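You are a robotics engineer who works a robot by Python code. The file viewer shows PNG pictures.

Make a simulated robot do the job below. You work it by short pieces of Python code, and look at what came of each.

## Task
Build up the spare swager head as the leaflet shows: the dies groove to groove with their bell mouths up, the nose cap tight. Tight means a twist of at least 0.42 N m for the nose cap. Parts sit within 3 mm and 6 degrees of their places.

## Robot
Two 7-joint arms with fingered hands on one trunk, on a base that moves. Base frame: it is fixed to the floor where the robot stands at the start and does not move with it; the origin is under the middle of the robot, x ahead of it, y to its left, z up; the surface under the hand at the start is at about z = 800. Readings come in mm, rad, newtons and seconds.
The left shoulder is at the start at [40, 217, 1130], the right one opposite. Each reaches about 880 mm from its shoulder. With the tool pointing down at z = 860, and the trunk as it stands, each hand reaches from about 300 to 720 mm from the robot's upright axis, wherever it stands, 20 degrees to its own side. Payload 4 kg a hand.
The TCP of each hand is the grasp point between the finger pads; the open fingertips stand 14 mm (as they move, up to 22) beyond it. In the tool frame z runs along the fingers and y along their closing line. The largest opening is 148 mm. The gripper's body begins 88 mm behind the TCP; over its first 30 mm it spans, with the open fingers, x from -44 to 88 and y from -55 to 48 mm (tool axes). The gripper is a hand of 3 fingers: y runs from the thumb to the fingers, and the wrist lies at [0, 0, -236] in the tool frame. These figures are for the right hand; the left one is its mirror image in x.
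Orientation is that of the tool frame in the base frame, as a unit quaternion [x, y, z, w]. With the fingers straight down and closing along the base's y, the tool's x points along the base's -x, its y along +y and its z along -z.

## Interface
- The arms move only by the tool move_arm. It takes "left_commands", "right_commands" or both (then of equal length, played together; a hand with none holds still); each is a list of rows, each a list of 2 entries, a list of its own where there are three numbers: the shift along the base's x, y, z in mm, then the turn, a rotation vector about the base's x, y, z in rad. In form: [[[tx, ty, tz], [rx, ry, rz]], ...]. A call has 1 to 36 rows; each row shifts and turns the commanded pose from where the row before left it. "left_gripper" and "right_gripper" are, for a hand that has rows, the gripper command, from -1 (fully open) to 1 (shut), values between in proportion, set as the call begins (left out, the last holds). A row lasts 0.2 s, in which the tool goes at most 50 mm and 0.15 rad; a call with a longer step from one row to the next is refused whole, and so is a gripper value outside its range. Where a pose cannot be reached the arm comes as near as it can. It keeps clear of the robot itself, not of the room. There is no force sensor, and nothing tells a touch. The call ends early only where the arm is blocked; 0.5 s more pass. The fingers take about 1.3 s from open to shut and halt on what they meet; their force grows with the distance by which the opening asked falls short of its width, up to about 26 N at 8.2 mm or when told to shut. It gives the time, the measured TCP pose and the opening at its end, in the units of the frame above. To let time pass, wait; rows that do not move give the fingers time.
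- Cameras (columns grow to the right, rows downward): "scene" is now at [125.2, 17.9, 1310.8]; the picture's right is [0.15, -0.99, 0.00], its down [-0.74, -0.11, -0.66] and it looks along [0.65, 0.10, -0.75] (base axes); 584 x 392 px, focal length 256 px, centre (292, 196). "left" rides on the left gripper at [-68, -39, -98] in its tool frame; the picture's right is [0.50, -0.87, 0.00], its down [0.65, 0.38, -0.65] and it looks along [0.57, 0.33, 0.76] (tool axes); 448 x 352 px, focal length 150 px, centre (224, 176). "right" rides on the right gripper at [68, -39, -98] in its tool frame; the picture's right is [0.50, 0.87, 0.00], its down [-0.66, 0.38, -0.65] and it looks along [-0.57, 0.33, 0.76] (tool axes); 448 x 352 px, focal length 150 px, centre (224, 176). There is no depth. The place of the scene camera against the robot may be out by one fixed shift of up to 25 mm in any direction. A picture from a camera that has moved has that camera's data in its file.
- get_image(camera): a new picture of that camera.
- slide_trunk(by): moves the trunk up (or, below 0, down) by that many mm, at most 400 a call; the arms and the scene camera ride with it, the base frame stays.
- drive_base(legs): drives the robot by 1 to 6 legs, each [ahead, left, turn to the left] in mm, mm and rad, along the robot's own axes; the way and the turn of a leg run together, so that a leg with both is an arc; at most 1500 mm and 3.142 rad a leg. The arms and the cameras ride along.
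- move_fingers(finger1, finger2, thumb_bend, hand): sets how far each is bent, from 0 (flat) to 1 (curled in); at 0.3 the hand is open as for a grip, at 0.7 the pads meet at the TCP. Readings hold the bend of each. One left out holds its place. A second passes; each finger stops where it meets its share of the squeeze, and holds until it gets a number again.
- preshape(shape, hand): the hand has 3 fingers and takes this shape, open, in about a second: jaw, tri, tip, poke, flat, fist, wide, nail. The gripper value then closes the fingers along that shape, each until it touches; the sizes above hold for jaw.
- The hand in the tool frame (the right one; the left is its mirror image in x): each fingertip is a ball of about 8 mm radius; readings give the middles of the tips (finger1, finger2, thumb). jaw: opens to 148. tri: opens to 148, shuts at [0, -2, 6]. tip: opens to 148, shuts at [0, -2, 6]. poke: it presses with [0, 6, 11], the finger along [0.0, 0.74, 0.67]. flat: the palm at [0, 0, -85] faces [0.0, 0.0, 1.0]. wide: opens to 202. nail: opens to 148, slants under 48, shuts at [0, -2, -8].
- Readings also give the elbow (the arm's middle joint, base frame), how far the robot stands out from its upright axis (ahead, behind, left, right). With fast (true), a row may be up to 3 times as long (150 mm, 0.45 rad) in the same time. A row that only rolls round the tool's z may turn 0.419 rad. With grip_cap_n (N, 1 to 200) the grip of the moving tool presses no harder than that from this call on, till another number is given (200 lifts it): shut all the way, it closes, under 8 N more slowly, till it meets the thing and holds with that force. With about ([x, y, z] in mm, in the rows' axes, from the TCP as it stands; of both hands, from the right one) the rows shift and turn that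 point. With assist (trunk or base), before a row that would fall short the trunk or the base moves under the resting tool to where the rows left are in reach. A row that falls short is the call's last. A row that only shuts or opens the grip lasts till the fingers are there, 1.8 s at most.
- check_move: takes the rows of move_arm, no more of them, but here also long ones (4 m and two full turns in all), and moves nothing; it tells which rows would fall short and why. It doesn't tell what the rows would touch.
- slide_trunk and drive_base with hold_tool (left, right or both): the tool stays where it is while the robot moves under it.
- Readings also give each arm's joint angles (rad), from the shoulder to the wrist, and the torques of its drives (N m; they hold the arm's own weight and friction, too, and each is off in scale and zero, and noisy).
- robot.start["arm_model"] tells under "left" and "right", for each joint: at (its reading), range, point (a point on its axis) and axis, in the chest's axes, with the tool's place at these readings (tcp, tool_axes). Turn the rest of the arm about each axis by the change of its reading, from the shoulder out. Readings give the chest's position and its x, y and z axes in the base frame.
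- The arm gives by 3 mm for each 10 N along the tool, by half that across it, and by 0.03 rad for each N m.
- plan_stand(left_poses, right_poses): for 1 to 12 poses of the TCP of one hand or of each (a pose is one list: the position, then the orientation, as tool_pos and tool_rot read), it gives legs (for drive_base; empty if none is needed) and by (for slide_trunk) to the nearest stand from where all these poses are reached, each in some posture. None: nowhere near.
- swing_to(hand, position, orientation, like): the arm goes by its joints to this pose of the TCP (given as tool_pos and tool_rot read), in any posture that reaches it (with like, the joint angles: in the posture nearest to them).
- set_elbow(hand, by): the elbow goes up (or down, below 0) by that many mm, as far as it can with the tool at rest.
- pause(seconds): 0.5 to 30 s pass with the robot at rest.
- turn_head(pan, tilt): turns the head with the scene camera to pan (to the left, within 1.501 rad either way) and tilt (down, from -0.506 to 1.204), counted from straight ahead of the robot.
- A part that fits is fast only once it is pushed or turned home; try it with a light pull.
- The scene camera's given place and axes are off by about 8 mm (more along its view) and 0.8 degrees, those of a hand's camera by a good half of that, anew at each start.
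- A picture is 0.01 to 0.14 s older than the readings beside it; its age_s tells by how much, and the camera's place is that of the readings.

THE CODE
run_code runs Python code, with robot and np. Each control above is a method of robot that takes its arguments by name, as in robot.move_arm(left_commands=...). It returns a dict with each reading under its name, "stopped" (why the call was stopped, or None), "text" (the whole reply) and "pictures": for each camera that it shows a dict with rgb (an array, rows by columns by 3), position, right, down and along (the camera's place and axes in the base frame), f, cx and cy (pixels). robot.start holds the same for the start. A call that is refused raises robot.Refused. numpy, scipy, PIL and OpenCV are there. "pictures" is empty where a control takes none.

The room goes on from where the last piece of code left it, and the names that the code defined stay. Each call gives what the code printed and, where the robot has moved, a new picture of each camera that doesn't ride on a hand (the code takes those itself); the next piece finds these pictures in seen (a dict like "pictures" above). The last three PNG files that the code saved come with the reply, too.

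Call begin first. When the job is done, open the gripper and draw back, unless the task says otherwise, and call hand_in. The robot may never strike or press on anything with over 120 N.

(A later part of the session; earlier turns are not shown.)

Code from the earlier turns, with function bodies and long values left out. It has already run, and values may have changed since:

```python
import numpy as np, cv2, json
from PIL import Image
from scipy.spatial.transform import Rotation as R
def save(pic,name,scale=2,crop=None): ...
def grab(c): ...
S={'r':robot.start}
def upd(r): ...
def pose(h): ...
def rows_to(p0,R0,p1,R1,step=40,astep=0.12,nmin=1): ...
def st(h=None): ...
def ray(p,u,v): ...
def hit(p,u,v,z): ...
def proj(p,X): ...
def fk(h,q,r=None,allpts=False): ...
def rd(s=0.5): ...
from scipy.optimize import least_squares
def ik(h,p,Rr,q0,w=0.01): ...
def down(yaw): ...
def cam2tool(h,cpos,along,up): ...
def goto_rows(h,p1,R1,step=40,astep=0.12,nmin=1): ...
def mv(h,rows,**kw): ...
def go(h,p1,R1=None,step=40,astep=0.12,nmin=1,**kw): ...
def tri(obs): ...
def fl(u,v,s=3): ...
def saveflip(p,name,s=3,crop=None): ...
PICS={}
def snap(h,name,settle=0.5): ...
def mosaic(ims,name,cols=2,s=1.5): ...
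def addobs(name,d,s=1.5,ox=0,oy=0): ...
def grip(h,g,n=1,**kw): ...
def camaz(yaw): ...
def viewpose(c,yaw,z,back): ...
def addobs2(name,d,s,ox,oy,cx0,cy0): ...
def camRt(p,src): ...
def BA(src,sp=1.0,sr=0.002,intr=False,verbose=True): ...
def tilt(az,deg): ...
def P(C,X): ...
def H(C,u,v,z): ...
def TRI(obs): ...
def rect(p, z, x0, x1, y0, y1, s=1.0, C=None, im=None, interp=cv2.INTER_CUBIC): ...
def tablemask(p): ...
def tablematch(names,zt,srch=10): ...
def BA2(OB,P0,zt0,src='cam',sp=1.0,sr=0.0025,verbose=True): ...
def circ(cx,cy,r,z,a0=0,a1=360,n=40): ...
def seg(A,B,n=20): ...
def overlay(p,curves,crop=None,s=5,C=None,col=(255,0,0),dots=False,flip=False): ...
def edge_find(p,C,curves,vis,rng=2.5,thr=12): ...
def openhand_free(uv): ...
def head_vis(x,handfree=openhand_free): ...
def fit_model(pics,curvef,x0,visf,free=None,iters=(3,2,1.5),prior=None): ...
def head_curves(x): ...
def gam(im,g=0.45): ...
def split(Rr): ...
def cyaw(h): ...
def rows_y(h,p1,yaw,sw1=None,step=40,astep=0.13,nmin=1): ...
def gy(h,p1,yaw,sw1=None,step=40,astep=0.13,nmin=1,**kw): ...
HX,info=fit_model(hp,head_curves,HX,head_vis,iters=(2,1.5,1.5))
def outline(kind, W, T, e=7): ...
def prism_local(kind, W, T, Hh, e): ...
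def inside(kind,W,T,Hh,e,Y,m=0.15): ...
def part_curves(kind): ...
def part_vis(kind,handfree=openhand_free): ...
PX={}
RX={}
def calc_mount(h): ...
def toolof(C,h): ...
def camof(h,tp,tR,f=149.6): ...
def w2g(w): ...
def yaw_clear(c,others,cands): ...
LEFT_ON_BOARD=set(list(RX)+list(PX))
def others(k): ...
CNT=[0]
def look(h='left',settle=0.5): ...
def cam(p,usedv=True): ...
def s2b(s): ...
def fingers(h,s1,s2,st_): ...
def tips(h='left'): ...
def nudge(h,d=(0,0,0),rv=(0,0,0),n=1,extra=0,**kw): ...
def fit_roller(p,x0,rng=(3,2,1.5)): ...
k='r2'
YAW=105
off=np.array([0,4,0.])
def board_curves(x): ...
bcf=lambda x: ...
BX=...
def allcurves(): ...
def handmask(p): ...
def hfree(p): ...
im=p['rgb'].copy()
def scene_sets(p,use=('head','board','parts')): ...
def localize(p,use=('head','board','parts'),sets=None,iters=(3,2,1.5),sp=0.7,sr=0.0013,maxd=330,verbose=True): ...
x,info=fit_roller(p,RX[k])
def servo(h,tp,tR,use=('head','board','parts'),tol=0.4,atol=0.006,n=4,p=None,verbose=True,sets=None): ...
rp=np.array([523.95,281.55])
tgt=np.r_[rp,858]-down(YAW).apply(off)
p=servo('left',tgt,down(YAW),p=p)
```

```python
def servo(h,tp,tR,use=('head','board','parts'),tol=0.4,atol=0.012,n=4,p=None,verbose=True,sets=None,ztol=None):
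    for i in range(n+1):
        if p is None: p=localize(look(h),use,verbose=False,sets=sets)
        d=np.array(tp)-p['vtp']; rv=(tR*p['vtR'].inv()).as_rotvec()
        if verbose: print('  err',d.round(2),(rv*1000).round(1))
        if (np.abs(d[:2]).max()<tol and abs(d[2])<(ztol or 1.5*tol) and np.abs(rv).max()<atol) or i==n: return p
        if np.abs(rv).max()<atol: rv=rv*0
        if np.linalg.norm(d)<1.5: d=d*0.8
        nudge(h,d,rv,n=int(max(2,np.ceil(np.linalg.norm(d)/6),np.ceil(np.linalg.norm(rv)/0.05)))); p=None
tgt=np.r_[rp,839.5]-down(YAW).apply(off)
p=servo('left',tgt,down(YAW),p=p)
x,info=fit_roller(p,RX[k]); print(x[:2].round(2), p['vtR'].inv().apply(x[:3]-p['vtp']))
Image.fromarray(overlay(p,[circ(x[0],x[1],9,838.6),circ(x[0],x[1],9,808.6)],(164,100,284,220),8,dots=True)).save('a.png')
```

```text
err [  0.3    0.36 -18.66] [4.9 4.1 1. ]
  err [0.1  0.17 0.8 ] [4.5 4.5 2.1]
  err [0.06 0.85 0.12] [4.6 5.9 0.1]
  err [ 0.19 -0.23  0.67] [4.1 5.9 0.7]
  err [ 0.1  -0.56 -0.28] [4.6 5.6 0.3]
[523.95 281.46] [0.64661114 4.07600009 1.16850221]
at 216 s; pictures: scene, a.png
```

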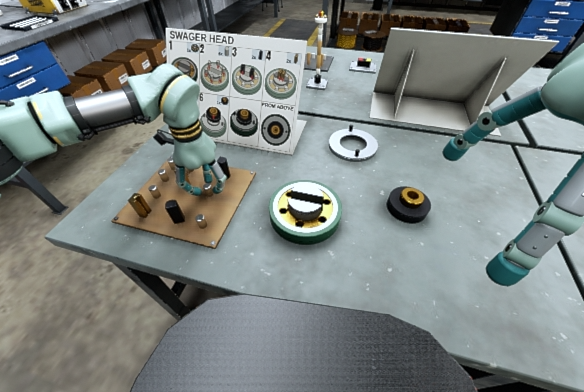

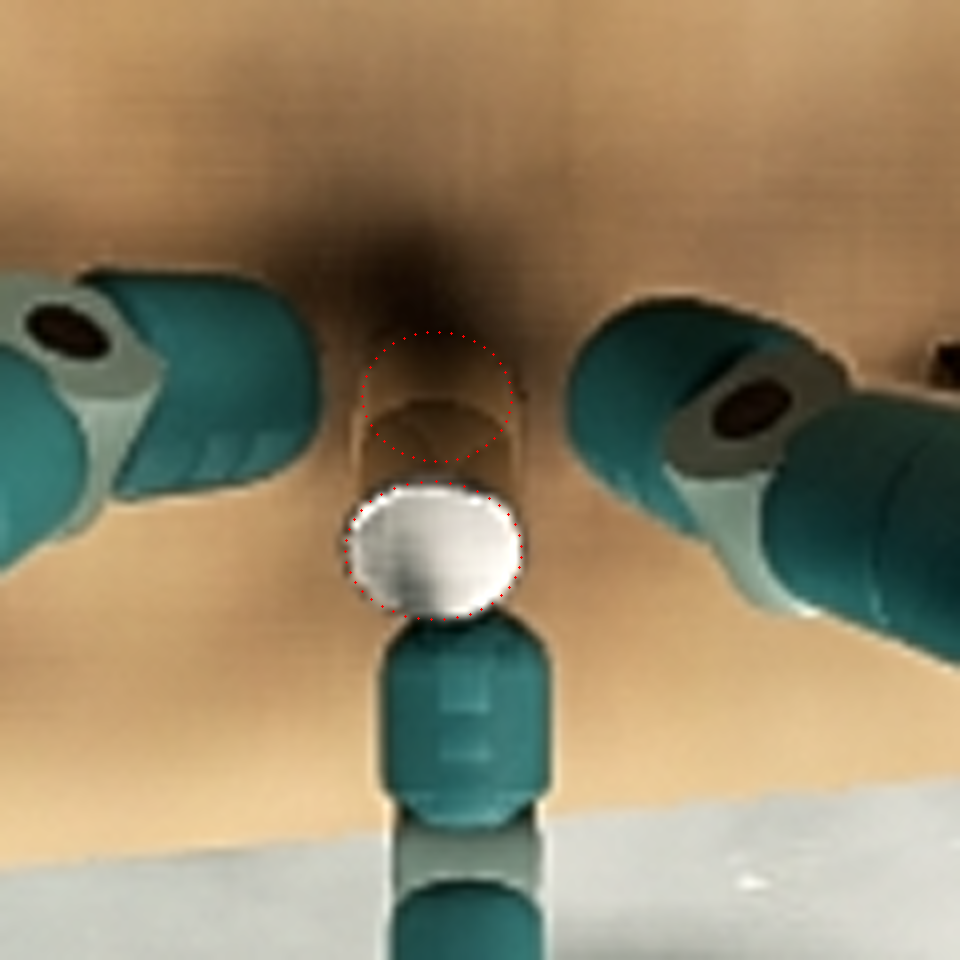

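```python
FD={'left':np.array([[-0.866,0.5],[0.866,0.5],[0,-1.]]),'right':np.array([[0.866,0.5],[-0.866,0.5],[0,-1.]])}
def contact_s(c,rad,h='left'):
    pr=FD[h]@c[:2]; pe2=c[:2]@c[:2]-pr**2; return pr+np.sqrt((rad+8)**2-pe2)
c=p['vtR'].inv().apply(x[:3]-p['vtp']); sc=contact_s(c,9); print(sc)
ims=[]; p0=p
for dlt in [0.8,-0.7,-2.2]:
    print(fingers('left',*(sc+dlt)))
    p=look(); p['C']=p0['C']; x2,info=fit_roller(p,x); print((x2-x)[:2].round(2))
    ims.append(overlay(p,[circ(x[0],x[1],9,838.6),circ(x[0],x[1],9,808.6)],(184,115,264,205),6,dots=True))
mosaic(ims,'a.png',cols=3,s=1)
```

```text
[18.03559211 19.29280105 12.91169822]
(array([18.7, 20.3, 15.9]), array([6.2, 6.1, 5.2]), 15.1)
[-0.16 -0.07]
(array([17. , 19.2, 13.9]), array([6.5, 5.7, 6.1]), 12.0)
[ 0.62 -0.89]
(array([18.6, 16.2, 11.2]), array([6.2, 7. , 5.5]), 10.5)
[-1.39  0.97]
at 221 s; pictures: scene, a.png
```

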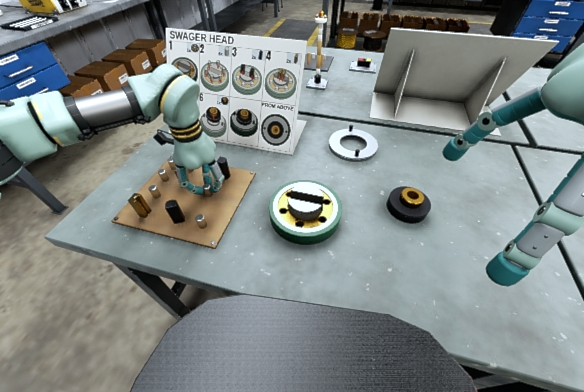

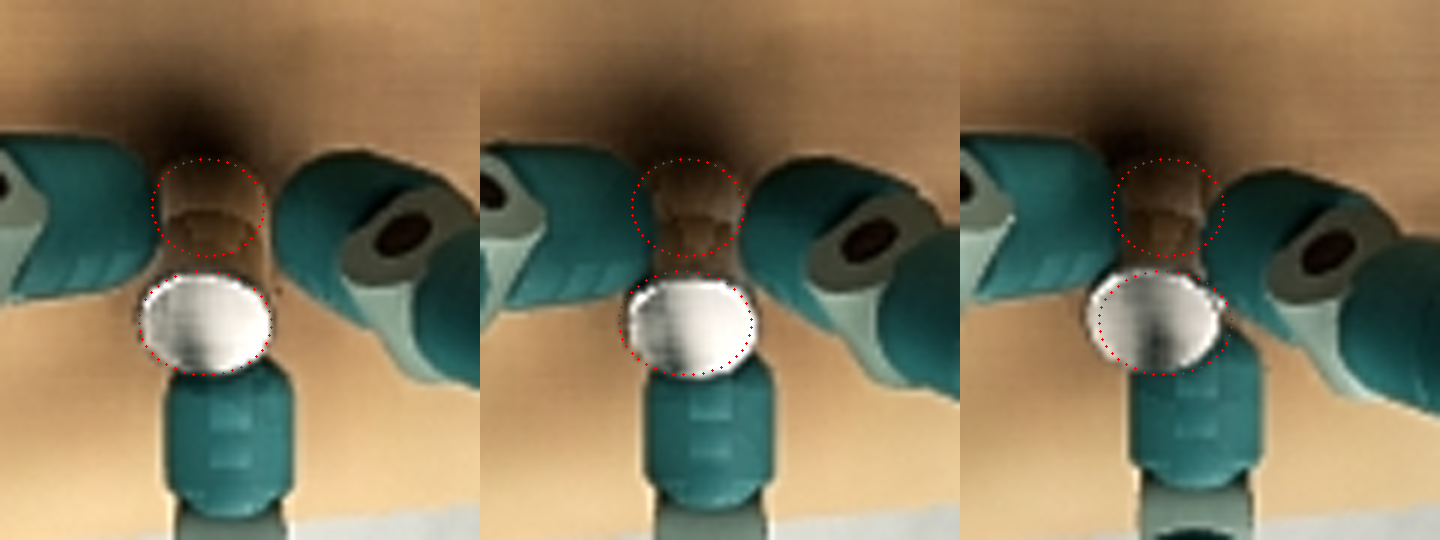

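```python
pg=p
nudge('left',[0,0,12],n=4); p=look(); print(tips())
a=p['rgb'][115:205,184:264]
nudge('left',[0,0,60],n=5); p=look(); print(tips()); b=p['rgb'][115:205,184:264]
gy('left',[520,165,905],110); p=look(); c_=p['rgb'][115:205,184:264]; print(tips())
mosaic([a,b,c_],'a.png',cols=3,s=6)
```

```text
(array([18.6, 16.2, 11.2]), array([6.2, 7. , 5.5]), 10.9)
(array([18.6, 16.2, 11.2]), array([6.2, 7. , 5.5]), 10.9)
(array([18.6, 16.2, 11.2]), array([6.2, 7. , 5.5]), 10.9)
at 226 s; pictures: scene, a.png
```

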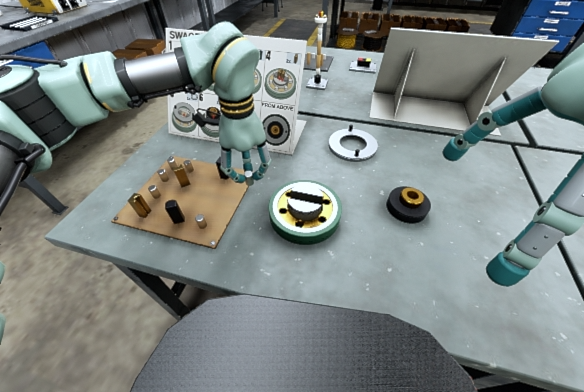

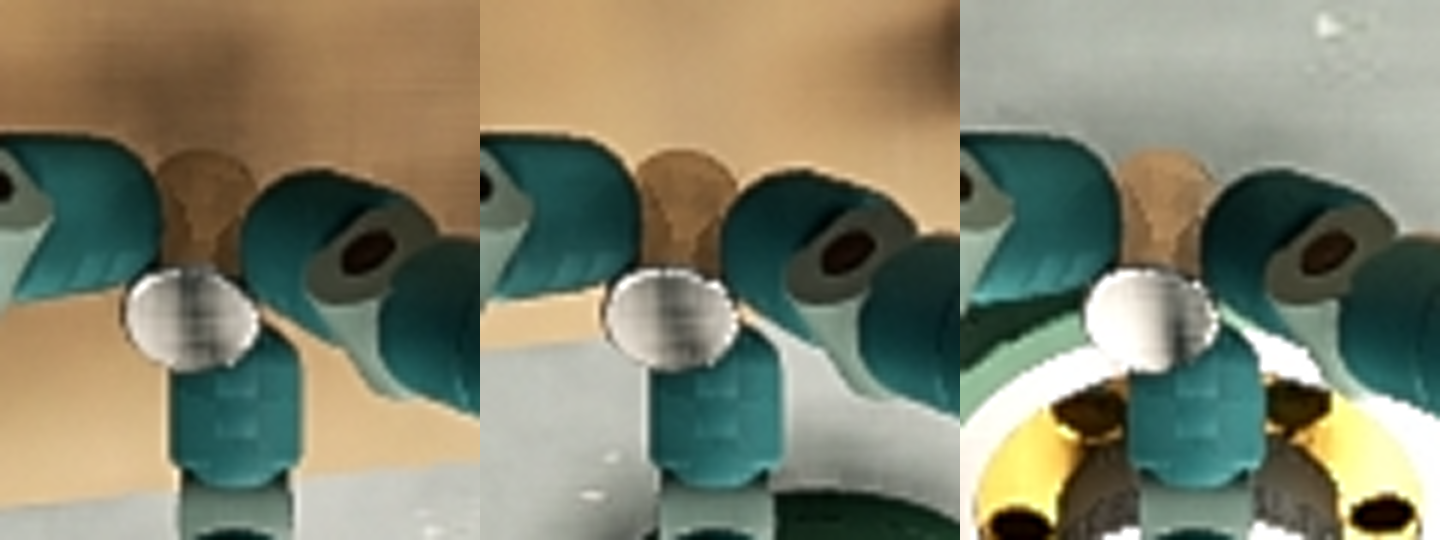

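```python
def basis(a):
    a=a/np.linalg.norm(a); u=np.cross([0,1.,0],a); u/=np.linalg.norm(u); return u,np.cross(a,u),a
def held_roller_curves(x):
    top=np.array([x[0],x[1],x[4]]); dxy=np.array(x[2:4])-x[:2]; bot=np.r_[x[2:4],x[4]+np.sqrt(900-dxy@dxy)]
    u,v,a=basis(bot-top)
    def arc(c,a0,a1,n,r): t=np.radians(np.linspace(a0,a1,n))[:,None]; return c+r*(np.cos(t)*u+np.sin(t)*v)
    return [arc(top,0,351,40,x[5]),arc(bot,210-65,210+65,30,x[6])]
def fit_held_roller(ps,x0,free=(0,1,2,3)):
    qs=[dict(p,C=camof(p['h'],np.zeros(3),R.identity())) for p in ps]
    x,info=fit_model(qs,held_roller_curves,x0,lambda x:(lambda ci,X,uv,C:True),free=free,iters=(3,2,1.5,1.5))
    return x,info,qs
ph=p
x,info,qs=fit_held_roller([p],[-0.7,4,0,3,1.0,9,9]); print(x.round(2),info)
x_,info,_=fit_held_roller([p],x,free=(0,1,2,3,5)); print(x_.round(2),info)
HR=x
Image.fromarray(overlay(qs[0],held_roller_curves(x),(194,125,244,185),16,dots=True)).save('a.png')
```

```text
[-1.02  5.27 -1.63  3.62  1.    9.    9.  ] (64, 0.14920731617971383)
[-0.97  5.31 -1.64  3.62  1.    9.06  9.  ] (63, 0.1230750528912487)
at 226 s; pictures: a.png
```

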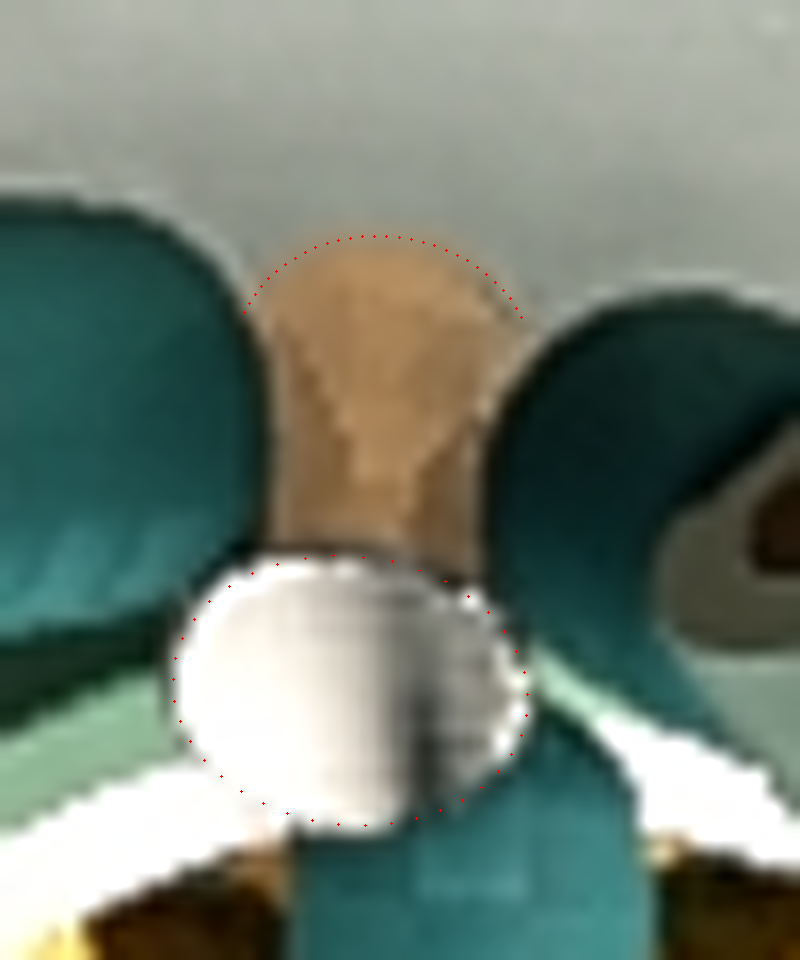

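```python
LEFT_ON_BOARD.discard('r2'); FILLED=set()
def hole(i): a=np.radians(HX[6]+60*i); return np.array([HX[0]+HX[5]*np.cos(a),HX[1]+HX[5]*np.sin(a)]),np.array([np.cos(a),np.sin(a)])
def roller_tool(HR,i,zb,yaw,th=5,x0=-0.2):
    c,o=hole(i); top=np.array([HR[0],HR[1],HR[4]]); dxy=np.array(HR[2:4])-HR[:2]; bot=np.r_[HR[2:4],HR[4]+np.sqrt(900-dxy@dxy)]
    a=down(yaw).apply((bot-top)/30); want=-np.r_[o*np.sin(np.radians(th)),np.cos(np.radians(th))]
    ax=np.cross(a,want); Rt=R.from_rotvec(ax/np.linalg.norm(ax)*np.arcsin(np.linalg.norm(ax)))*down(yaw)
    return np.r_[c+o*x0,zb]-Rt.apply(bot),Rt,bot
def head_sets(p,extra=None):
    m=handmask(p).copy()
    if extra is not None:
        C=camof(p['h'],np.zeros(3),R.identity()); hull=cv2.convexHull(np.round(P(C,extra)).astype(np.int32)); mm=np.zeros_like(m); cv2.fillConvexPoly(mm,hull,1); m|=cv2.dilate(mm,np.ones((7,7)))
    hf=lambda uv: m[min(351,max(0,int(uv[1]))),min(447,max(0,int(uv[0])))]==0
    v=head_vis(HX,hf)
    return [(head_curves(HX),lambda ci,X,uv,C:(ci not in FILLED) and v(ci,X,uv,C))]
def lookhead(extra=None,h='left',verbose=False,iters=(3,2,1.5)):
    p=look(h); return localize(p,sets=head_sets(p,extra),verbose=verbose,iters=iters)
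def servo2(h,tp,tR,lookf,ref=np.zeros(3),tol=0.35,ztol=0.8,atol=0.012,n=5,p=None,step=6):
    # brings the point ref (tool frame) to where it is at pose tp,tR
    for i in range(n+1):
        if p is None: p=lookf()
        d=np.array(tp)+tR.apply(ref)-p['vtp']-p['vtR'].apply(ref); rv=(tR*p['vtR'].inv()).as_rotvec()
        print('  err',d.round(2),(rv*1000).round(1))
        if (np.linalg.norm(d[:2])<tol and abs(d[2])<ztol and np.abs(rv).max()<atol) or i==n: return p
        if np.abs(rv).max()<atol: rv=rv*0
        else: d=np.array(tp)-p['vtp']
        if np.linalg.norm(d)<1.5:
            d=d*0.7
            if abs(d[2])<ztol*0.5: d[2]=0
        nudge(h,d,rv,n=int(max(2,np.ceil(np.linalg.norm(d)/step),np.ceil(np.linalg.norm(rv)/0.05)))); p=None
def rollerpts(HR):
    return np.vstack([circ(HR[0],HR[1],9,HR[4],n=12),circ(HR[2],HR[3],9,HR[4]+30,n=12)])
HI=0; YAW=HX[6]+90
tp,tR,bot=roller_tool(HR,HI,875,YAW); sw,yw=split(tR); print(tp,np.degrees(sw.as_rotvec()),yw)
gy('left',tp+[0,0,5],YAW,sw)
lf=lambda: lookhead(rollerpts(HR),verbose=True)
tp,tR,bot=roller_tool(HR,HI,870,YAW)
p=servo2('left',tp,tR,lf,bot,tol=1,ztol=2)
tp,tR,bot=roller_tool(HR,HI,842,YAW)
p=servo2('left',tp,tR,lf,bot,p=p)
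def showheld(p,curves,crop=(150,80,300,230),s=6):
    return overlay(p,head_curves(HX)+[p['vtR'].apply(c)+p['vtp'] for c in curves],crop,s,dots=True)
Image.fromarray(showheld(p,held_roller_curves(HR))).save('a.png')
```

```text
[536.38154974  82.3240572  905.14907832] [-7.18166247  4.01983233  0.        ] 142.7061107923371
loc n 169 med px 0.19 shift [-0.83  0.96  0.65] [ 0.3  0.8 -0.3] tool [536.36  81.58 911.12]
  err [  0.05   0.74 -10.97] [0.7 0.2 5.4]
loc n 163 med px 0.18 shift [ 0.21 -0.08  0.55] [-0.4  0.2  0. ] tool [537.17  82.88 900.82]
  err [-0.76 -0.55 -0.68] [1.4 0.2 5.3]
  err [ -0.76  -0.55 -28.68] [1.4 0.2 5.3]
loc n 148 med px 0.19 shift [-0.41  1.    0.05] [ 0.2  0.1 -0.7] tool [536.63  81.22 871.49]
  err [-0.23  1.09  0.66] [0.4 0.5 4.6]
loc n 140 med px 0.18 shift [-1.41  0.31  0.22] [-0.1  0.7 -1.2] tool [535.4   82.64 871.99]
  err [ 1.   -0.31  0.16] [0.7 0.1 3.3]
loc n 145 med px 0.21 shift [-0.2   1.04  0.64] [-0.1  0.2 -0.7] tool [536.52  82.06 872.31]
  err [-0.11  0.28 -0.17] [ 1.4 -0.   4.9]
at 234 s; pictures: scene, a.png
```

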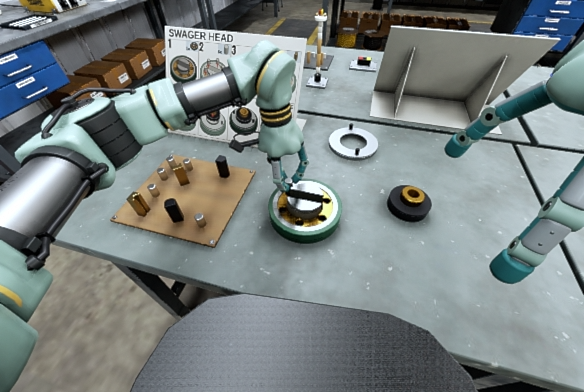

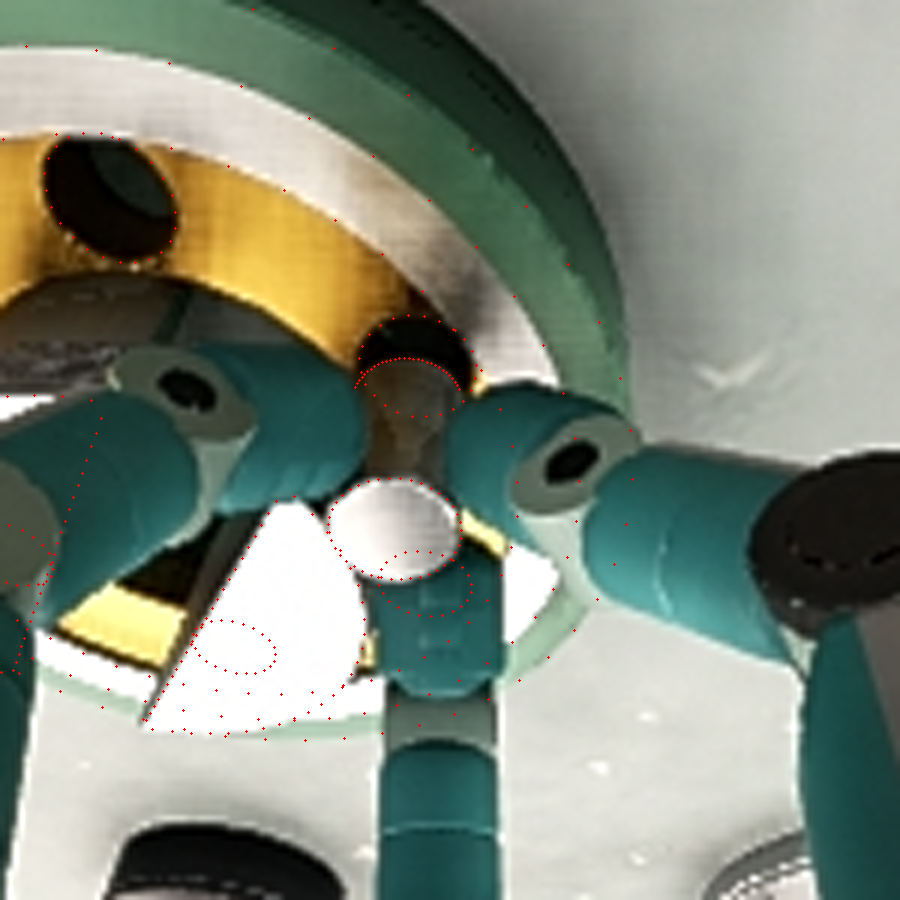

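```python
tp,tR,bot=roller_tool(HR,HI,834,YAW)
p=servo2('left',tp,tR,lf,bot,p=p,step=3)
x,info,qs=fit_held_roller([p],HR); print('held',x.round(2),info)
a=showheld(p,held_roller_curves(HR),(184,115,264,195),8)
nudge('left',[0,0,-6],n=4); p=lf(); print('bottom at',p['vtp']+p['vtR'].apply(bot),hole(HI)[0])
x,info,qs=fit_held_roller([p],HR); print('held',x.round(2),info,tips())
b=showheld(p,held_roller_curves(HR),(184,115,264,195),8)
mosaic([a,b],'a.png',s=1)
```

```text
err [-0.11  0.28 -8.17] [ 1.4 -0.   4.9]
loc n 142 med px 0.19 shift [-0.49  0.57  0.64] [-0.2  0.5 -0.8] tool [536.89  81.34 865.07]
  err [-0.5   0.98 -0.93] [0.8 0.7 5. ]
loc n 141 med px 0.18 shift [-0.53  1.06  1.13] [-0.1  0.4 -0.6] tool [535.99  81.86 863.8 ]
  err [0.43 0.49 0.34] [ 1.6 -0.5  5. ]
loc n 141 med px 0.2 shift [-0.22  0.63  0.14] [ 0.   0.2 -0.6] tool [536.09  82.6  863.92]
  err [ 0.31 -0.28  0.23] [0.9 0.2 4.7]
loc n 142 med px 0.18 shift [-0.23  0.71  0.09] [ 0.   0.3 -0.6] tool [536.08  82.69 863.71]
  err [ 0.33 -0.37  0.44] [0.8 0.1 4.6]
loc n 140 med px 0.19 shift [-0.06  0.51  1.08] [-0.5  0.2 -0.5] tool [537.23  82.24 864.09]
  err [-0.83  0.12  0.04] [1.9 0.1 4.7]
held [-1.12  5.49 -1.89  4.24  1.    9.    9.  ] (56, 0.1323120529627292)
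loc n 140 med px 0.18 shift [-0.54  0.11 -0.26] [ 0.   0.2 -0.5] tool [536.97  83.22 858.47]
bottom at [531.30000221  77.48324683 828.32481165] [530.86724155  76.7515079 ]
held [-1.14  5.4  -1.52  5.79  1.    9.    9.  ] (62, 0.1963018396078116) (array([19.6, 16.2, 11.2]), array([5.4, 7. , 5.5]), 11.0)
at 241 s; pictures: scene, a.png
```

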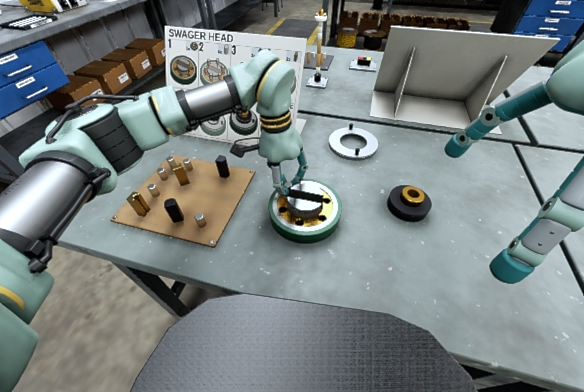

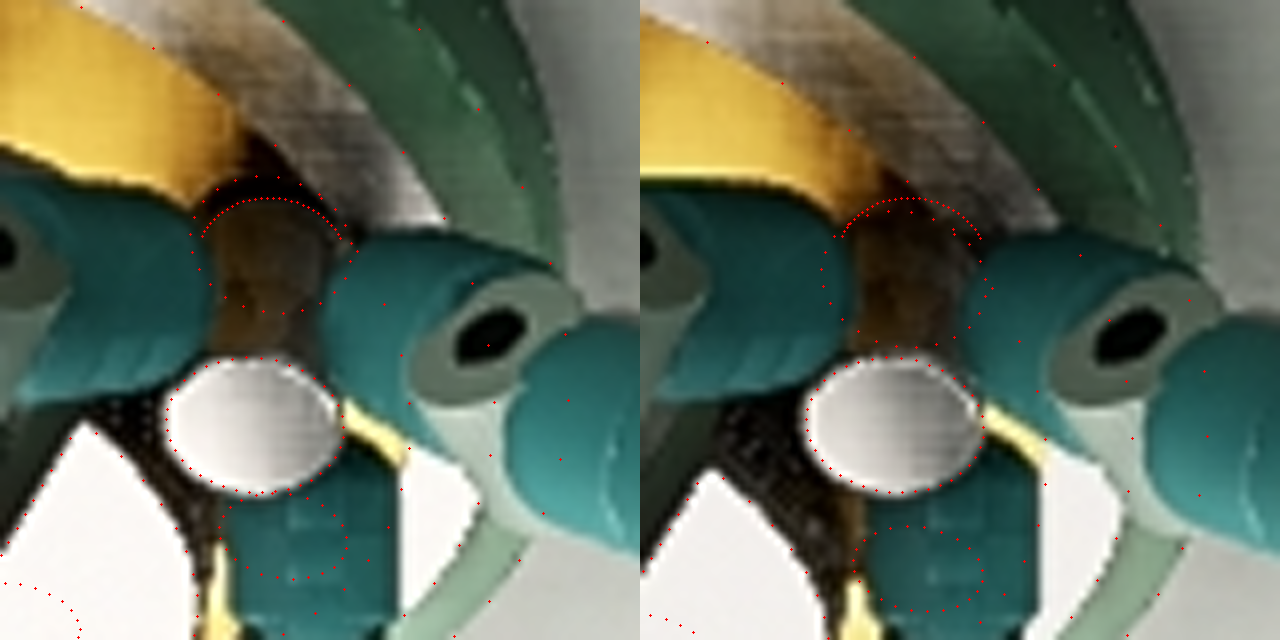

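```python
o=hole(HI)[1]
nudge('left',np.r_[-0.5*o,-4],n=3); p=lf(); print('bottom at',p['vtp']+p['vtR'].apply(bot))
x,info,qs=fit_held_roller([p],HR); print('held',x.round(2),info,tips())
a=showheld(p,held_roller_curves(HR),(184,115,264,195),8)
print(fingers('left',22.5,20.5,17)); p=lf()
b=showheld(p,held_roller_curves(HR),(184,115,264,195),8)
mosaic([a,b],'a.png',s=1)
```

```text
loc n 140 med px 0.16 shift [-1.44  0.3   0.64] [-0.2  0.5 -0.9] tool [537.    82.4  853.99]
bottom at [531.30663692  76.67301901 823.8551338 ]
held [-1.06  5.45 -1.97  7.52  1.    9.    9.  ] (53, 0.1964340162651144) (array([19.6, 16.2, 11.2]), array([5.4, 7. , 5.5]), 11.0)
(array([23.1, 21.9, 18.3]), array([6.1, 5.7, 5. ]), 19.9)
loc n 148 med px 0.17 shift [-1.36  0.22  0.41] [-0.1  0.3 -0.9] tool [537.15  82.23 853.96]
at 244 s; pictures: scene, a.png
```

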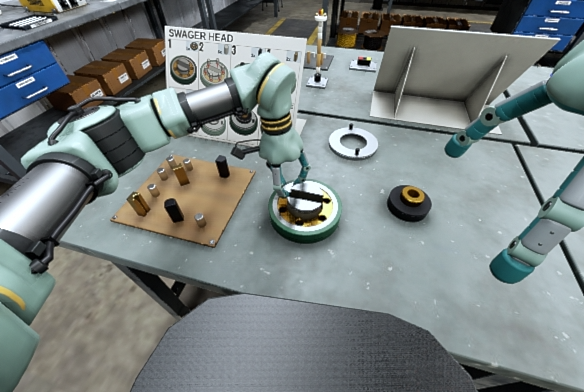

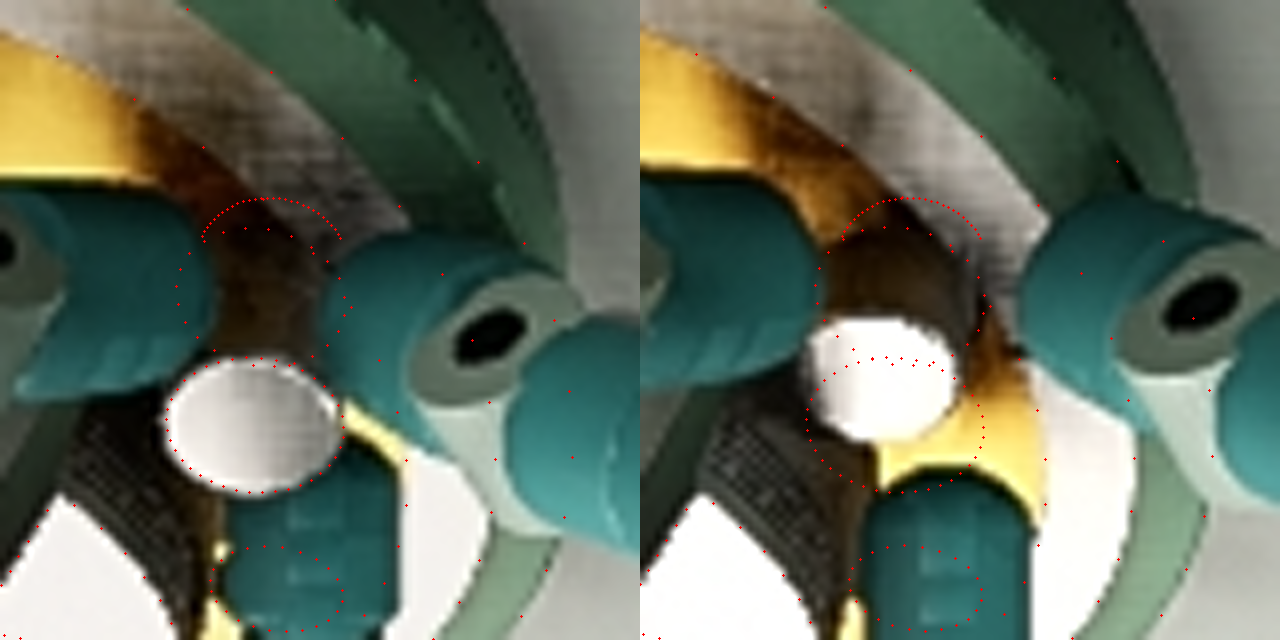

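```python
nudge('left',np.r_[1.5*o,30],n=6); FILLED.add(HI); p1=lookhead(verbose=True)
gy('left',[540,120,905],110); p2=lookhead(verbose=True)
def fit_seated(ps,i,z0=842):
    c,_=hole(i)
    return fit_model(ps,lambda x:[circ(x[0],x[1],9,x[2],n=40)],[c[0],c[1],z0],lambda x:(lambda ci,X,uv,C:True),iters=(4,3,2,1.5),prior=[0.6,0.6,20])
x,info=fit_seated([p1,p2],HI); print(x,hole(HI)[0],info)
mosaic([overlay(q,head_curves(HX)+[circ(x[0],x[1],9,x[2])],(144,70,304,230),4,dots=True) for q in (p1,p2)],'a.png',s=1)
```

```text
loc n 159 med px 0.17 shift [-0.42  0.39 -0.15] [ 0.2  0.4 -0.3] tool [537.2   83.3  883.96]
loc n 111 med px 0.13 shift [-0.81  0.1  -0.12] [ 0.1  0.7 -0.2] tool [539.75 122.15 904.74]
[530.23122425  75.3540161  843.65894414] [530.86724155  76.7515079 ] (83, 0.17320683240917756)
at 249 s; pictures: scene, a.png
```

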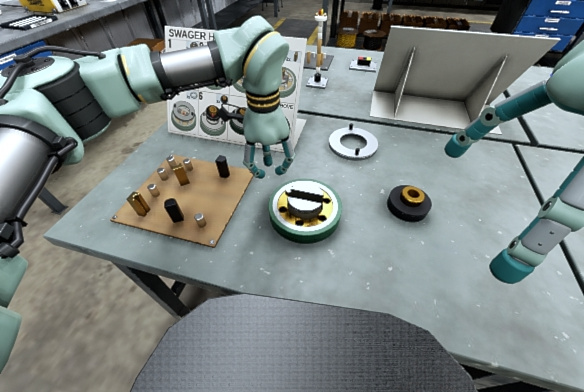

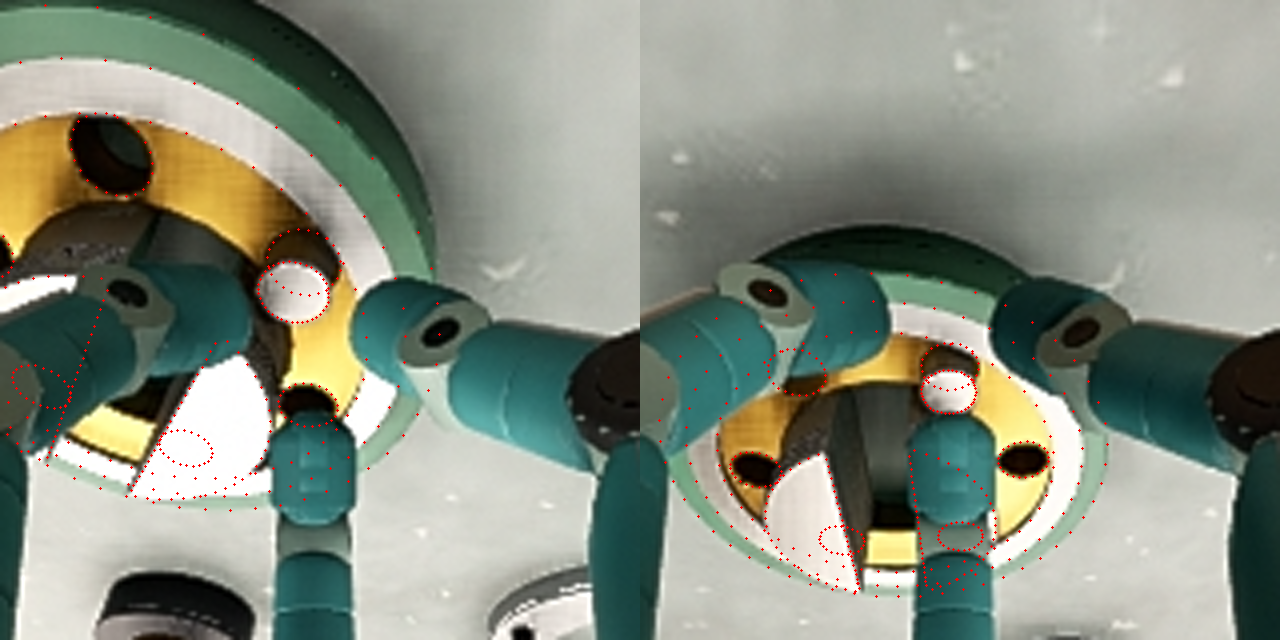

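```python
def others(k): return [(RX[o],9,25) if o in RX else (PX[o],15,52) for o in LEFT_ON_BOARD if o!=k]
def best_yaw(k,lo=30,hi=170):
    c=RX[k] if k in RX else PX[k]; L=yaw_clear(c,others(k),range(lo,hi,5)); return max(L)
def lookboard(): return localize(look(),('board','parts','head'),verbose=False)
def pick_roller(k,fo,yaw=None):
    # fo: index of the finger that will face outward (0 finger1, 2 thumb)
    cl,yw=best_yaw(k); yaw=yaw if yaw is not None else yw; print('pick',k,'yaw',yaw,'clear',cl)
    off=np.r_[-4*FD['left'][fo],0]; sc=contact_s(off,9)
    fingers('left',*(sc+5.5))
    rp=RX[k][:2].copy(); tg=lambda z: np.r_[rp,z]-down(yaw).apply(off)
    p0=pose('left')[0]
    if p0[2]<905: gy('left',np.r_[p0[:2],912],cyaw('left'))
    gy('left',tg(912),yaw); gy('left',tg(880),yaw,step=15)
    p=lookboard(); x,info=fit_roller(p,RX[k]); print('seen at',x[:2].round(2),'map',rp.round(2))
    assert np.linalg.norm(x[:2]-rp)<2
    p=servo2('left',tg(860),down(yaw),lookboard,p=p,tol=0.8,ztol=1.5)
    x,info=fit_roller(p,RX[k]); rp=x[:2]
    p=servo2('left',tg(839.8),down(yaw),lookboard,p=p,tol=0.8,ztol=0.8,n=3)
    x,info=fit_roller(p,RX[k]); c=p['vtR'].inv().apply(x[:3]-p['vtp']); sc=contact_s(c,9); print('in tool',c.round(2),sc.round(1))
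    assert np.linalg.norm(c[:2]-off[:2])<2
    fingers('left',*(sc+0.5)); print(fingers('left',*(sc-2.4)))
    q=lookboard(); zt=q['vtR'].inv().apply(x[:3]-q['vtp'])[2]
    LEFT_ON_BOARD.discard(k)
    nudge('left',[0,0,12],n=4); nudge('left',[0,0,62],n=5)
    gy('left',[520,165,912],110); p=look()
    HR,info,qs=fit_held_roller([p],[c[0],c[1],c[0],c[1],(zt+c[2])/2,9,9]); print('held',HR.round(2),info,tips())
    Image.fromarray(overlay(qs[0],held_roller_curves(HR),(189,115,259,195),8,dots=True)).save('a.png')
    return HR
HR=pick_roller('r1',0)
```

```text
pick r1 yaw 110 clear 26.9
seen at [428.15 263.06] map [428.06 262.77]
  err [  0.29   2.33 -19.71] [-0.7  0.1 -5.2]
  err [-0.39 -0.54 -1.07] [-1.5  0.  -5.2]
  err [ -0.49  -0.91 -21.27] [-1.5  0.  -5.2]
  err [ 0.48 -0.41  0.02] [-1.6  0.2 -5.4]
in tool [ 4.16 -2.47  1.17] [12.2 18.8 19. ]
(array([ 9.3, 17.8, 18.3]), array([4.7, 5.9, 4.9]), 8.9)
held [ 6.23 -2.44  4.44 -2.53  1.07  9.    9.  ] (65, 0.21327666266369755) (array([ 9.3, 16.9, 18.3]), array([4.7, 5.3, 4.9]), 8.8)
at 264 s; pictures: scene, a.png
```

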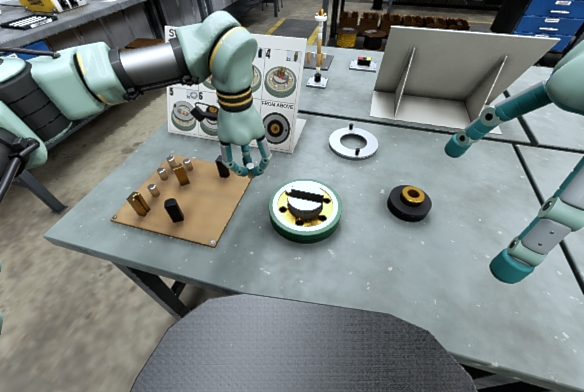

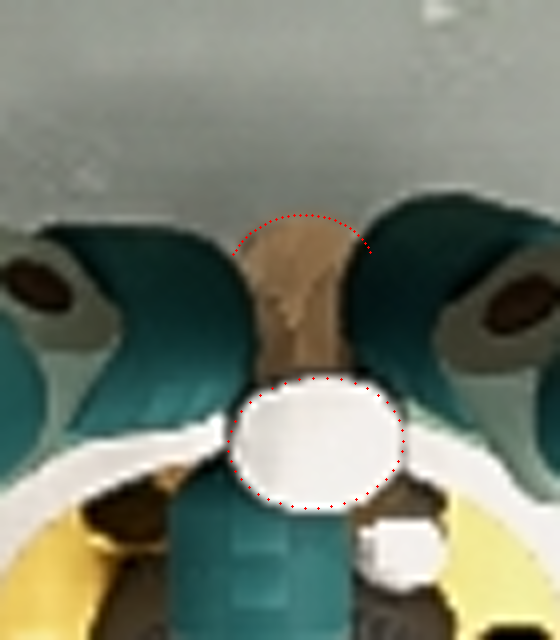

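```python
def place_roller(HR,i,fo,yaw=None):
    if yaw is None:
        yaw=HX[6]+60*i+(90 if fo==2 else -30); yaw=(yaw+50)%360-50
    tp,tR,bot=roller_tool(HR,i,880,yaw); sw,_=split(tR); print('yaw',yaw)
    rows=rows_y('left',tp,yaw,sw); c=robot.check_move(left_commands=rows[:36])['text']; assert c.startswith('every row'),c
    mv('left',rows)
    lf=lambda: lookhead(rollerpts(HR))
    p=servo2('left',*roller_tool(HR,i,870,yaw)[:2],lf,bot,tol=1,ztol=2)
    p=servo2('left',*roller_tool(HR,i,842,yaw)[:2],lf,bot,p=p,tol=0.8,ztol=1.5,n=3)
    p=servo2('left',*roller_tool(HR,i,834,yaw)[:2],lf,bot,p=p,step=3,tol=0.5,ztol=1,n=6)
    x1,info,qs=fit_held_roller([p],HR); print('held',x1.round(2),info)
    a=showheld(p,held_roller_curves(HR),(184,115,264,195),6)
    c,o=hole(i); e=np.r_[c-0.2*o,828]-(p['vtp']+p['vtR'].apply(bot))
    assert np.linalg.norm(e[:2])<1.0 and np.linalg.norm(x1[:2]-HR[:2])<0.7
    nudge('left',e*[0.5,0.5,1],n=4); p=lf(); B=p['vtp']+p['vtR'].apply(bot); print('bottom off',(B-np.r_[c,0]).round(2))
    x2,info,qs=fit_held_roller([p],x1); print('held',x2.round(2),info,tips())
    b=showheld(p,held_roller_curves(HR),(184,115,264,195),6); mosaic([a,b],'a.png',s=1)
    assert np.linalg.norm(x2[:2]-x1[:2])<0.6 and B[2]<829.3
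    e=np.r_[c-0.2*o,824]-B
    nudge('left',e*[0.5,0.5,1],n=3); p=lf(); B=p['vtp']+p['vtR'].apply(bot); print('bottom off',(B-np.r_[c,0]).round(2))
    x3,info,qs=fit_held_roller([p],x1); print('held',x3.round(2),info,tips())
    b=showheld(p,held_roller_curves(HR),(184,115,264,195),6); mosaic([a,b],'a.png',s=1)
    assert np.linalg.norm(x3[:2]-x1[:2])<0.8 and B[2]<825.5
    sc=contact_s(np.array(HR[:2]),9); fingers('left',*(sc+np.where(np.arange(3)==fo,5,3)))
    rd(0.5); nudge('left',np.r_[1.5*o,32],n=6); FILLED.add(i); p1=lookhead()
    x,info=fit_seated([p1],i,844); print('seated',(x-np.r_[c,0]).round(2),info)
    mosaic([a,b,overlay(p1,head_curves(HX)+[circ(x[0],x[1],9,x[2])],(164,90,284,210),4,dots=True)],'a.png',cols=3,s=1)
    nudge('left',[0,0,28],n=2)
place_roller(HR,1,0)
```

```text
yaw 82.6043878625276
  err [  0.85  -0.44 -10.27] [-1.6 -1.5 -1.2]
  err [0.56 0.35 0.65] [-2.3 -3.3 -1.1]
  err [  0.56   0.35 -27.35] [-2.3 -3.3 -1.1]
  err [-0.61  1.16  0.44] [-0.4 -3.6 -1.1]
  err [ 0.65 -0.22  0.99] [-1.1 -2.6 -1.7]
  err [ 0.65 -0.22 -7.01] [-1.1 -2.6 -1.7]
  err [-0.68  0.48 -0.87] [-1.1 -2.4 -1.1]
  err [-0.48 -0.14 -0.49] [-1.7 -1.4 -2.7]
  err [-0.52 -0.15 -0.57] [-1.7 -1.3 -2.7]
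  err [0.37 0.49 0.06] [-1.2 -2.1 -1.5]
  err [ 0.4  -0.61 -0.11] [-2.4 -1.  -1. ]
  err [ 0.36 -0.23 -0.55] [-1.4 -2.4 -2. ]
held [ 5.93 -3.1   1.69 -4.73  1.07  9.    9.  ] (61, 0.30449464317978475)
Traceback (most recent call last):
  File "code45", line 30, in <module>
    place_roller(HR,1,0)
    ~~~~~~~~~~~~^^^^^^^^
  File "code45", line 15, in place_roller
    assert np.linalg.norm(e[:2])<1.0 and np.linalg.norm(x1[:2]-HR[:2])<0.7
           ^^^^^^^^^^^^^^^^^^^^^^^^^^^^^^^^^^^^^^^^^^^^^^^^^^^^^^^^^^^^^^^
AssertionError
at 277 s; pictures: scene
```

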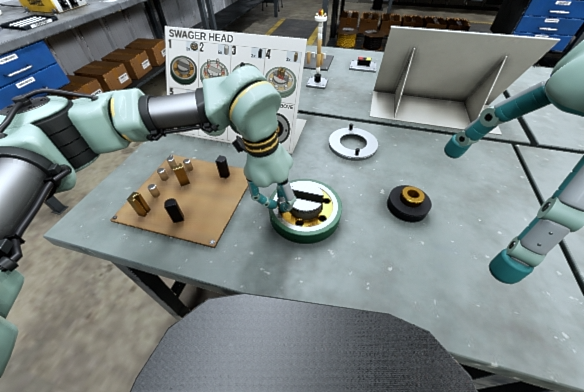

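```python
ims=[]
for n in range(CNT[0]-12,CNT[0]+1):
    q=PICS['v%d'%n]; x1,info,qs=fit_held_roller([q],HR); print(n,x1.round(2),info,q['ftp'].round(1))
for n in [CNT[0]-11,CNT[0]-7,CNT[0]]:
    ims.append(showheld(PICS['v%d'%n],held_roller_curves(HR),(194,115,264,195),7))
mosaic(ims,'a.png',cols=3,s=1)
```

```text
38 [ 4.06 -2.48  4.11 -2.39  1.07  9.    9.  ] (58, 0.15911071339113864) [423.9 264.3 840.2]
39 [ 6.25 -2.44  4.71  0.08  1.07  9.    9.  ] (59, 0.22328896406680676) [423.9 264.4 840. ]
40 [ 6.23 -2.44  4.43 -2.53  1.07  9.    9.  ] (65, 0.21347367389008304) [521.7 165.  912.9]
41 [ 6.34 -2.32  4.23 -2.74  1.07  9.    9.  ] (65, 0.12233572832772668) [474.5  93.1 910.1]
42 [ 6.42 -2.54  4.18 -2.69  1.07  9.    9.  ] (66, 0.16077944250342413) [475.8  91.5 898.6]
43 [ 6.35 -2.44  4.19 -2.46  1.07  9.    9.  ] (60, 0.12544821557727717) [477.4  91.7 871.2]
44 [ 6.5  -2.62  4.14 -2.56  1.07  9.    9.  ] (61, 0.1408484881695239) [475.5  92.8 870.4]
45 [ 5.85 -2.86  0.86 -3.81  1.07  9.    9.  ] (57, 0.2212143349209142) [477.4  91.3 864.3]
46 [ 6.01 -2.9   1.84 -3.73  1.07  9.    9.  ] (62, 0.25050850831179494) [476.7  92.5 863.8]
47 [ 5.98 -2.9   1.75 -3.73  1.07  9.    9.  ] (60, 0.25419207658857723) [476.7  92.5 863.9]
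48 [ 5.95 -2.96  1.31 -4.55  1.07  9.    9.  ] (59, 0.24559152715548496) [475.3  92.1 863.8]
49 [ 6.1  -2.87  2.4  -4.89  1.07  9.    9.  ] (62, 0.35612977324001505) [476.   93.4 863.7]
50 [ 5.93 -3.1   1.69 -4.73  1.07  9.    9.  ] (61, 0.30449464317978475) [475.9  92.7 864.5]
at 277 s; pictures: a.png
```

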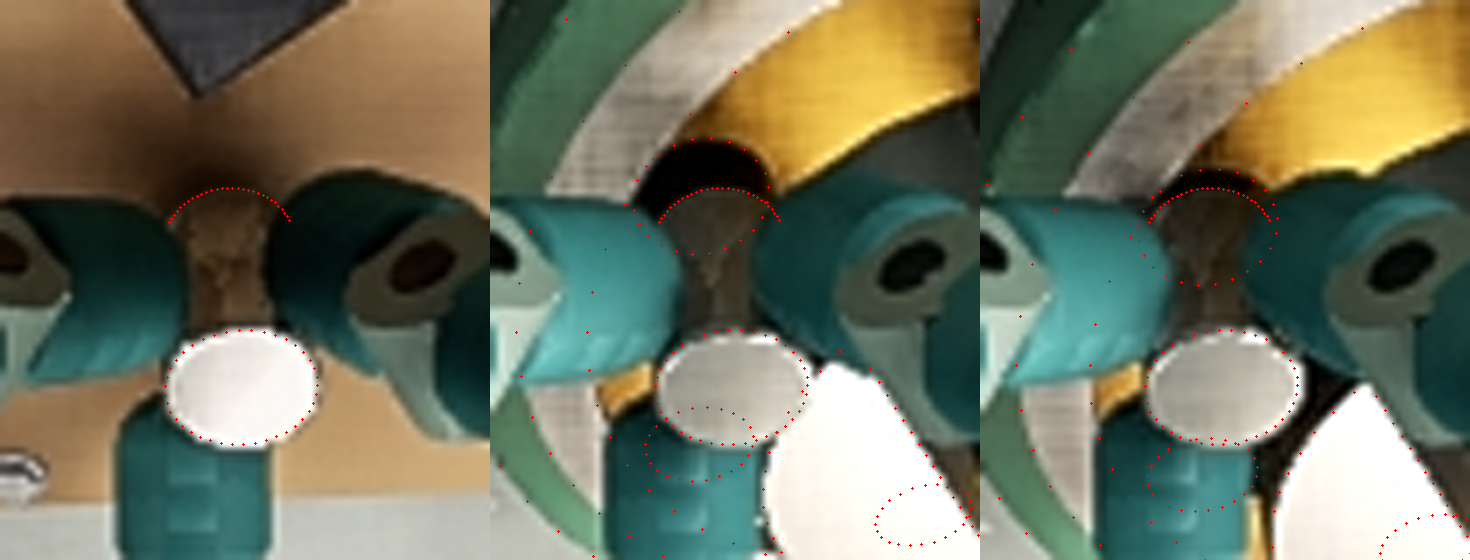

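```python
def approach_roller(HR,i,fo,yaw=None):
    if yaw is None:
        yaw=HX[6]+60*i+(90 if fo==2 else -30); yaw=(yaw+50)%360-50
    tp,tR,bot=roller_tool(HR,i,880,yaw); sw,_=split(tR); print('yaw',yaw)
    rows=rows_y('left',tp,yaw,sw); c=robot.check_move(left_commands=rows[:36])['text']; assert c.startswith('every row'),c
    mv('left',rows)
    lf=lambda: lookhead(rollerpts(HR))
    p=servo2('left',*roller_tool(HR,i,870,yaw)[:2],lf,bot,tol=1,ztol=2)
    p=servo2('left',*roller_tool(HR,i,842,yaw)[:2],lf,bot,p=p,tol=0.8,ztol=1.5,n=3)
    x1,info,qs=fit_held_roller([p],HR); print('held',x1.round(2),info)
    p=servo2('left',*roller_tool(HR,i,834,yaw)[:2],lf,bot,p=p,step=3,tol=0.55,ztol=1,n=6)
    return p,bot
def insert_roller(HR,i,fo,p,bot):
    lf=lambda: lookhead(rollerpts(HR))
    x1,info,qs=fit_held_roller([p],HR); print('held',x1.round(2),info)
    a=showheld(p,held_roller_curves(HR),(184,115,264,195),6)
    c,o=hole(i); e=np.r_[c-0.2*o,828]-(p['vtp']+p['vtR'].apply(bot))
    assert np.linalg.norm(e[:2])<1.0 and np.linalg.norm(x1[:2]-HR[:2])<1.2
    nudge('left',e*[0.5,0.5,1],n=4); p=lf(); B=p['vtp']+p['vtR'].apply(bot); print('bottom off',(B-np.r_[c,0]).round(2))
    x2,info,qs=fit_held_roller([p],x1); print('held',x2.round(2),info,tips())
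    b=showheld(p,held_roller_curves(HR),(184,115,264,195),6); mosaic([a,b],'a.png',s=1)
    assert np.linalg.norm(x2[:2]-x1[:2])<0.8 and B[2]<829.3
    e=np.r_[c-0.2*o,824]-B
    nudge('left',e*[0.5,0.5,1],n=3); p=lf(); B=p['vtp']+p['vtR'].apply(bot); print('bottom off',(B-np.r_[c,0]).round(2))
    x3,info,qs=fit_held_roller([p],x1); print('held',x3.round(2),info,tips())
    b=showheld(p,held_roller_curves(HR),(184,115,264,195),6); mosaic([a,b],'a.png',s=1)
    assert np.linalg.norm(x3[:2]-x1[:2])<1.0 and B[2]<825.5
    sc=contact_s(np.array(HR[:2]),9); fingers('left',*(sc+np.where(np.arange(3)==fo,5,3)))
    rd(0.5); nudge('left',np.r_[1.5*o,32],n=6); FILLED.add(i); p1=lookhead()
    x,info=fit_seated([p1],i,844); print('seated',(x-np.r_[c,0]).round(2),info)
    mosaic([a,b,overlay(p1,head_curves(HX)+[circ(x[0],x[1],9,x[2])],(164,90,284,210),4,dots=True)],'a.png',cols=3,s=1)
    nudge('left',[0,0,28],n=2)
insert_roller(HR,1,0,PICS['v%d'%CNT[0]],roller_tool(HR,1,834,82.6)[2])
```

```text
held [ 5.93 -3.1   1.69 -4.73  1.07  9.    9.  ] (61, 0.30449464317978475)
bottom off [ -0.21  -0.33 827.75]
held [ 6.61 -2.79  6.74 -3.62  1.07  9.    9.  ] (62, 0.20711426946385075) (array([ 9.3, 16.9, 18.3]), array([4.7, 5.3, 4.9]), 8.8)
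bottom off [ -0.18  -0.42 824.44]
held [ 6.61 -2.84  7.71 -2.24  1.07  9.    9.  ] (56, 0.2473429096575619) (array([ 9.3, 16.9, 18.3]), array([4.7, 5.3, 4.9]), 8.8)
seated [  0.46   0.25 845.31] (43, 0.12319555450901021)
at 285 s; pictures: scene, a.png
```

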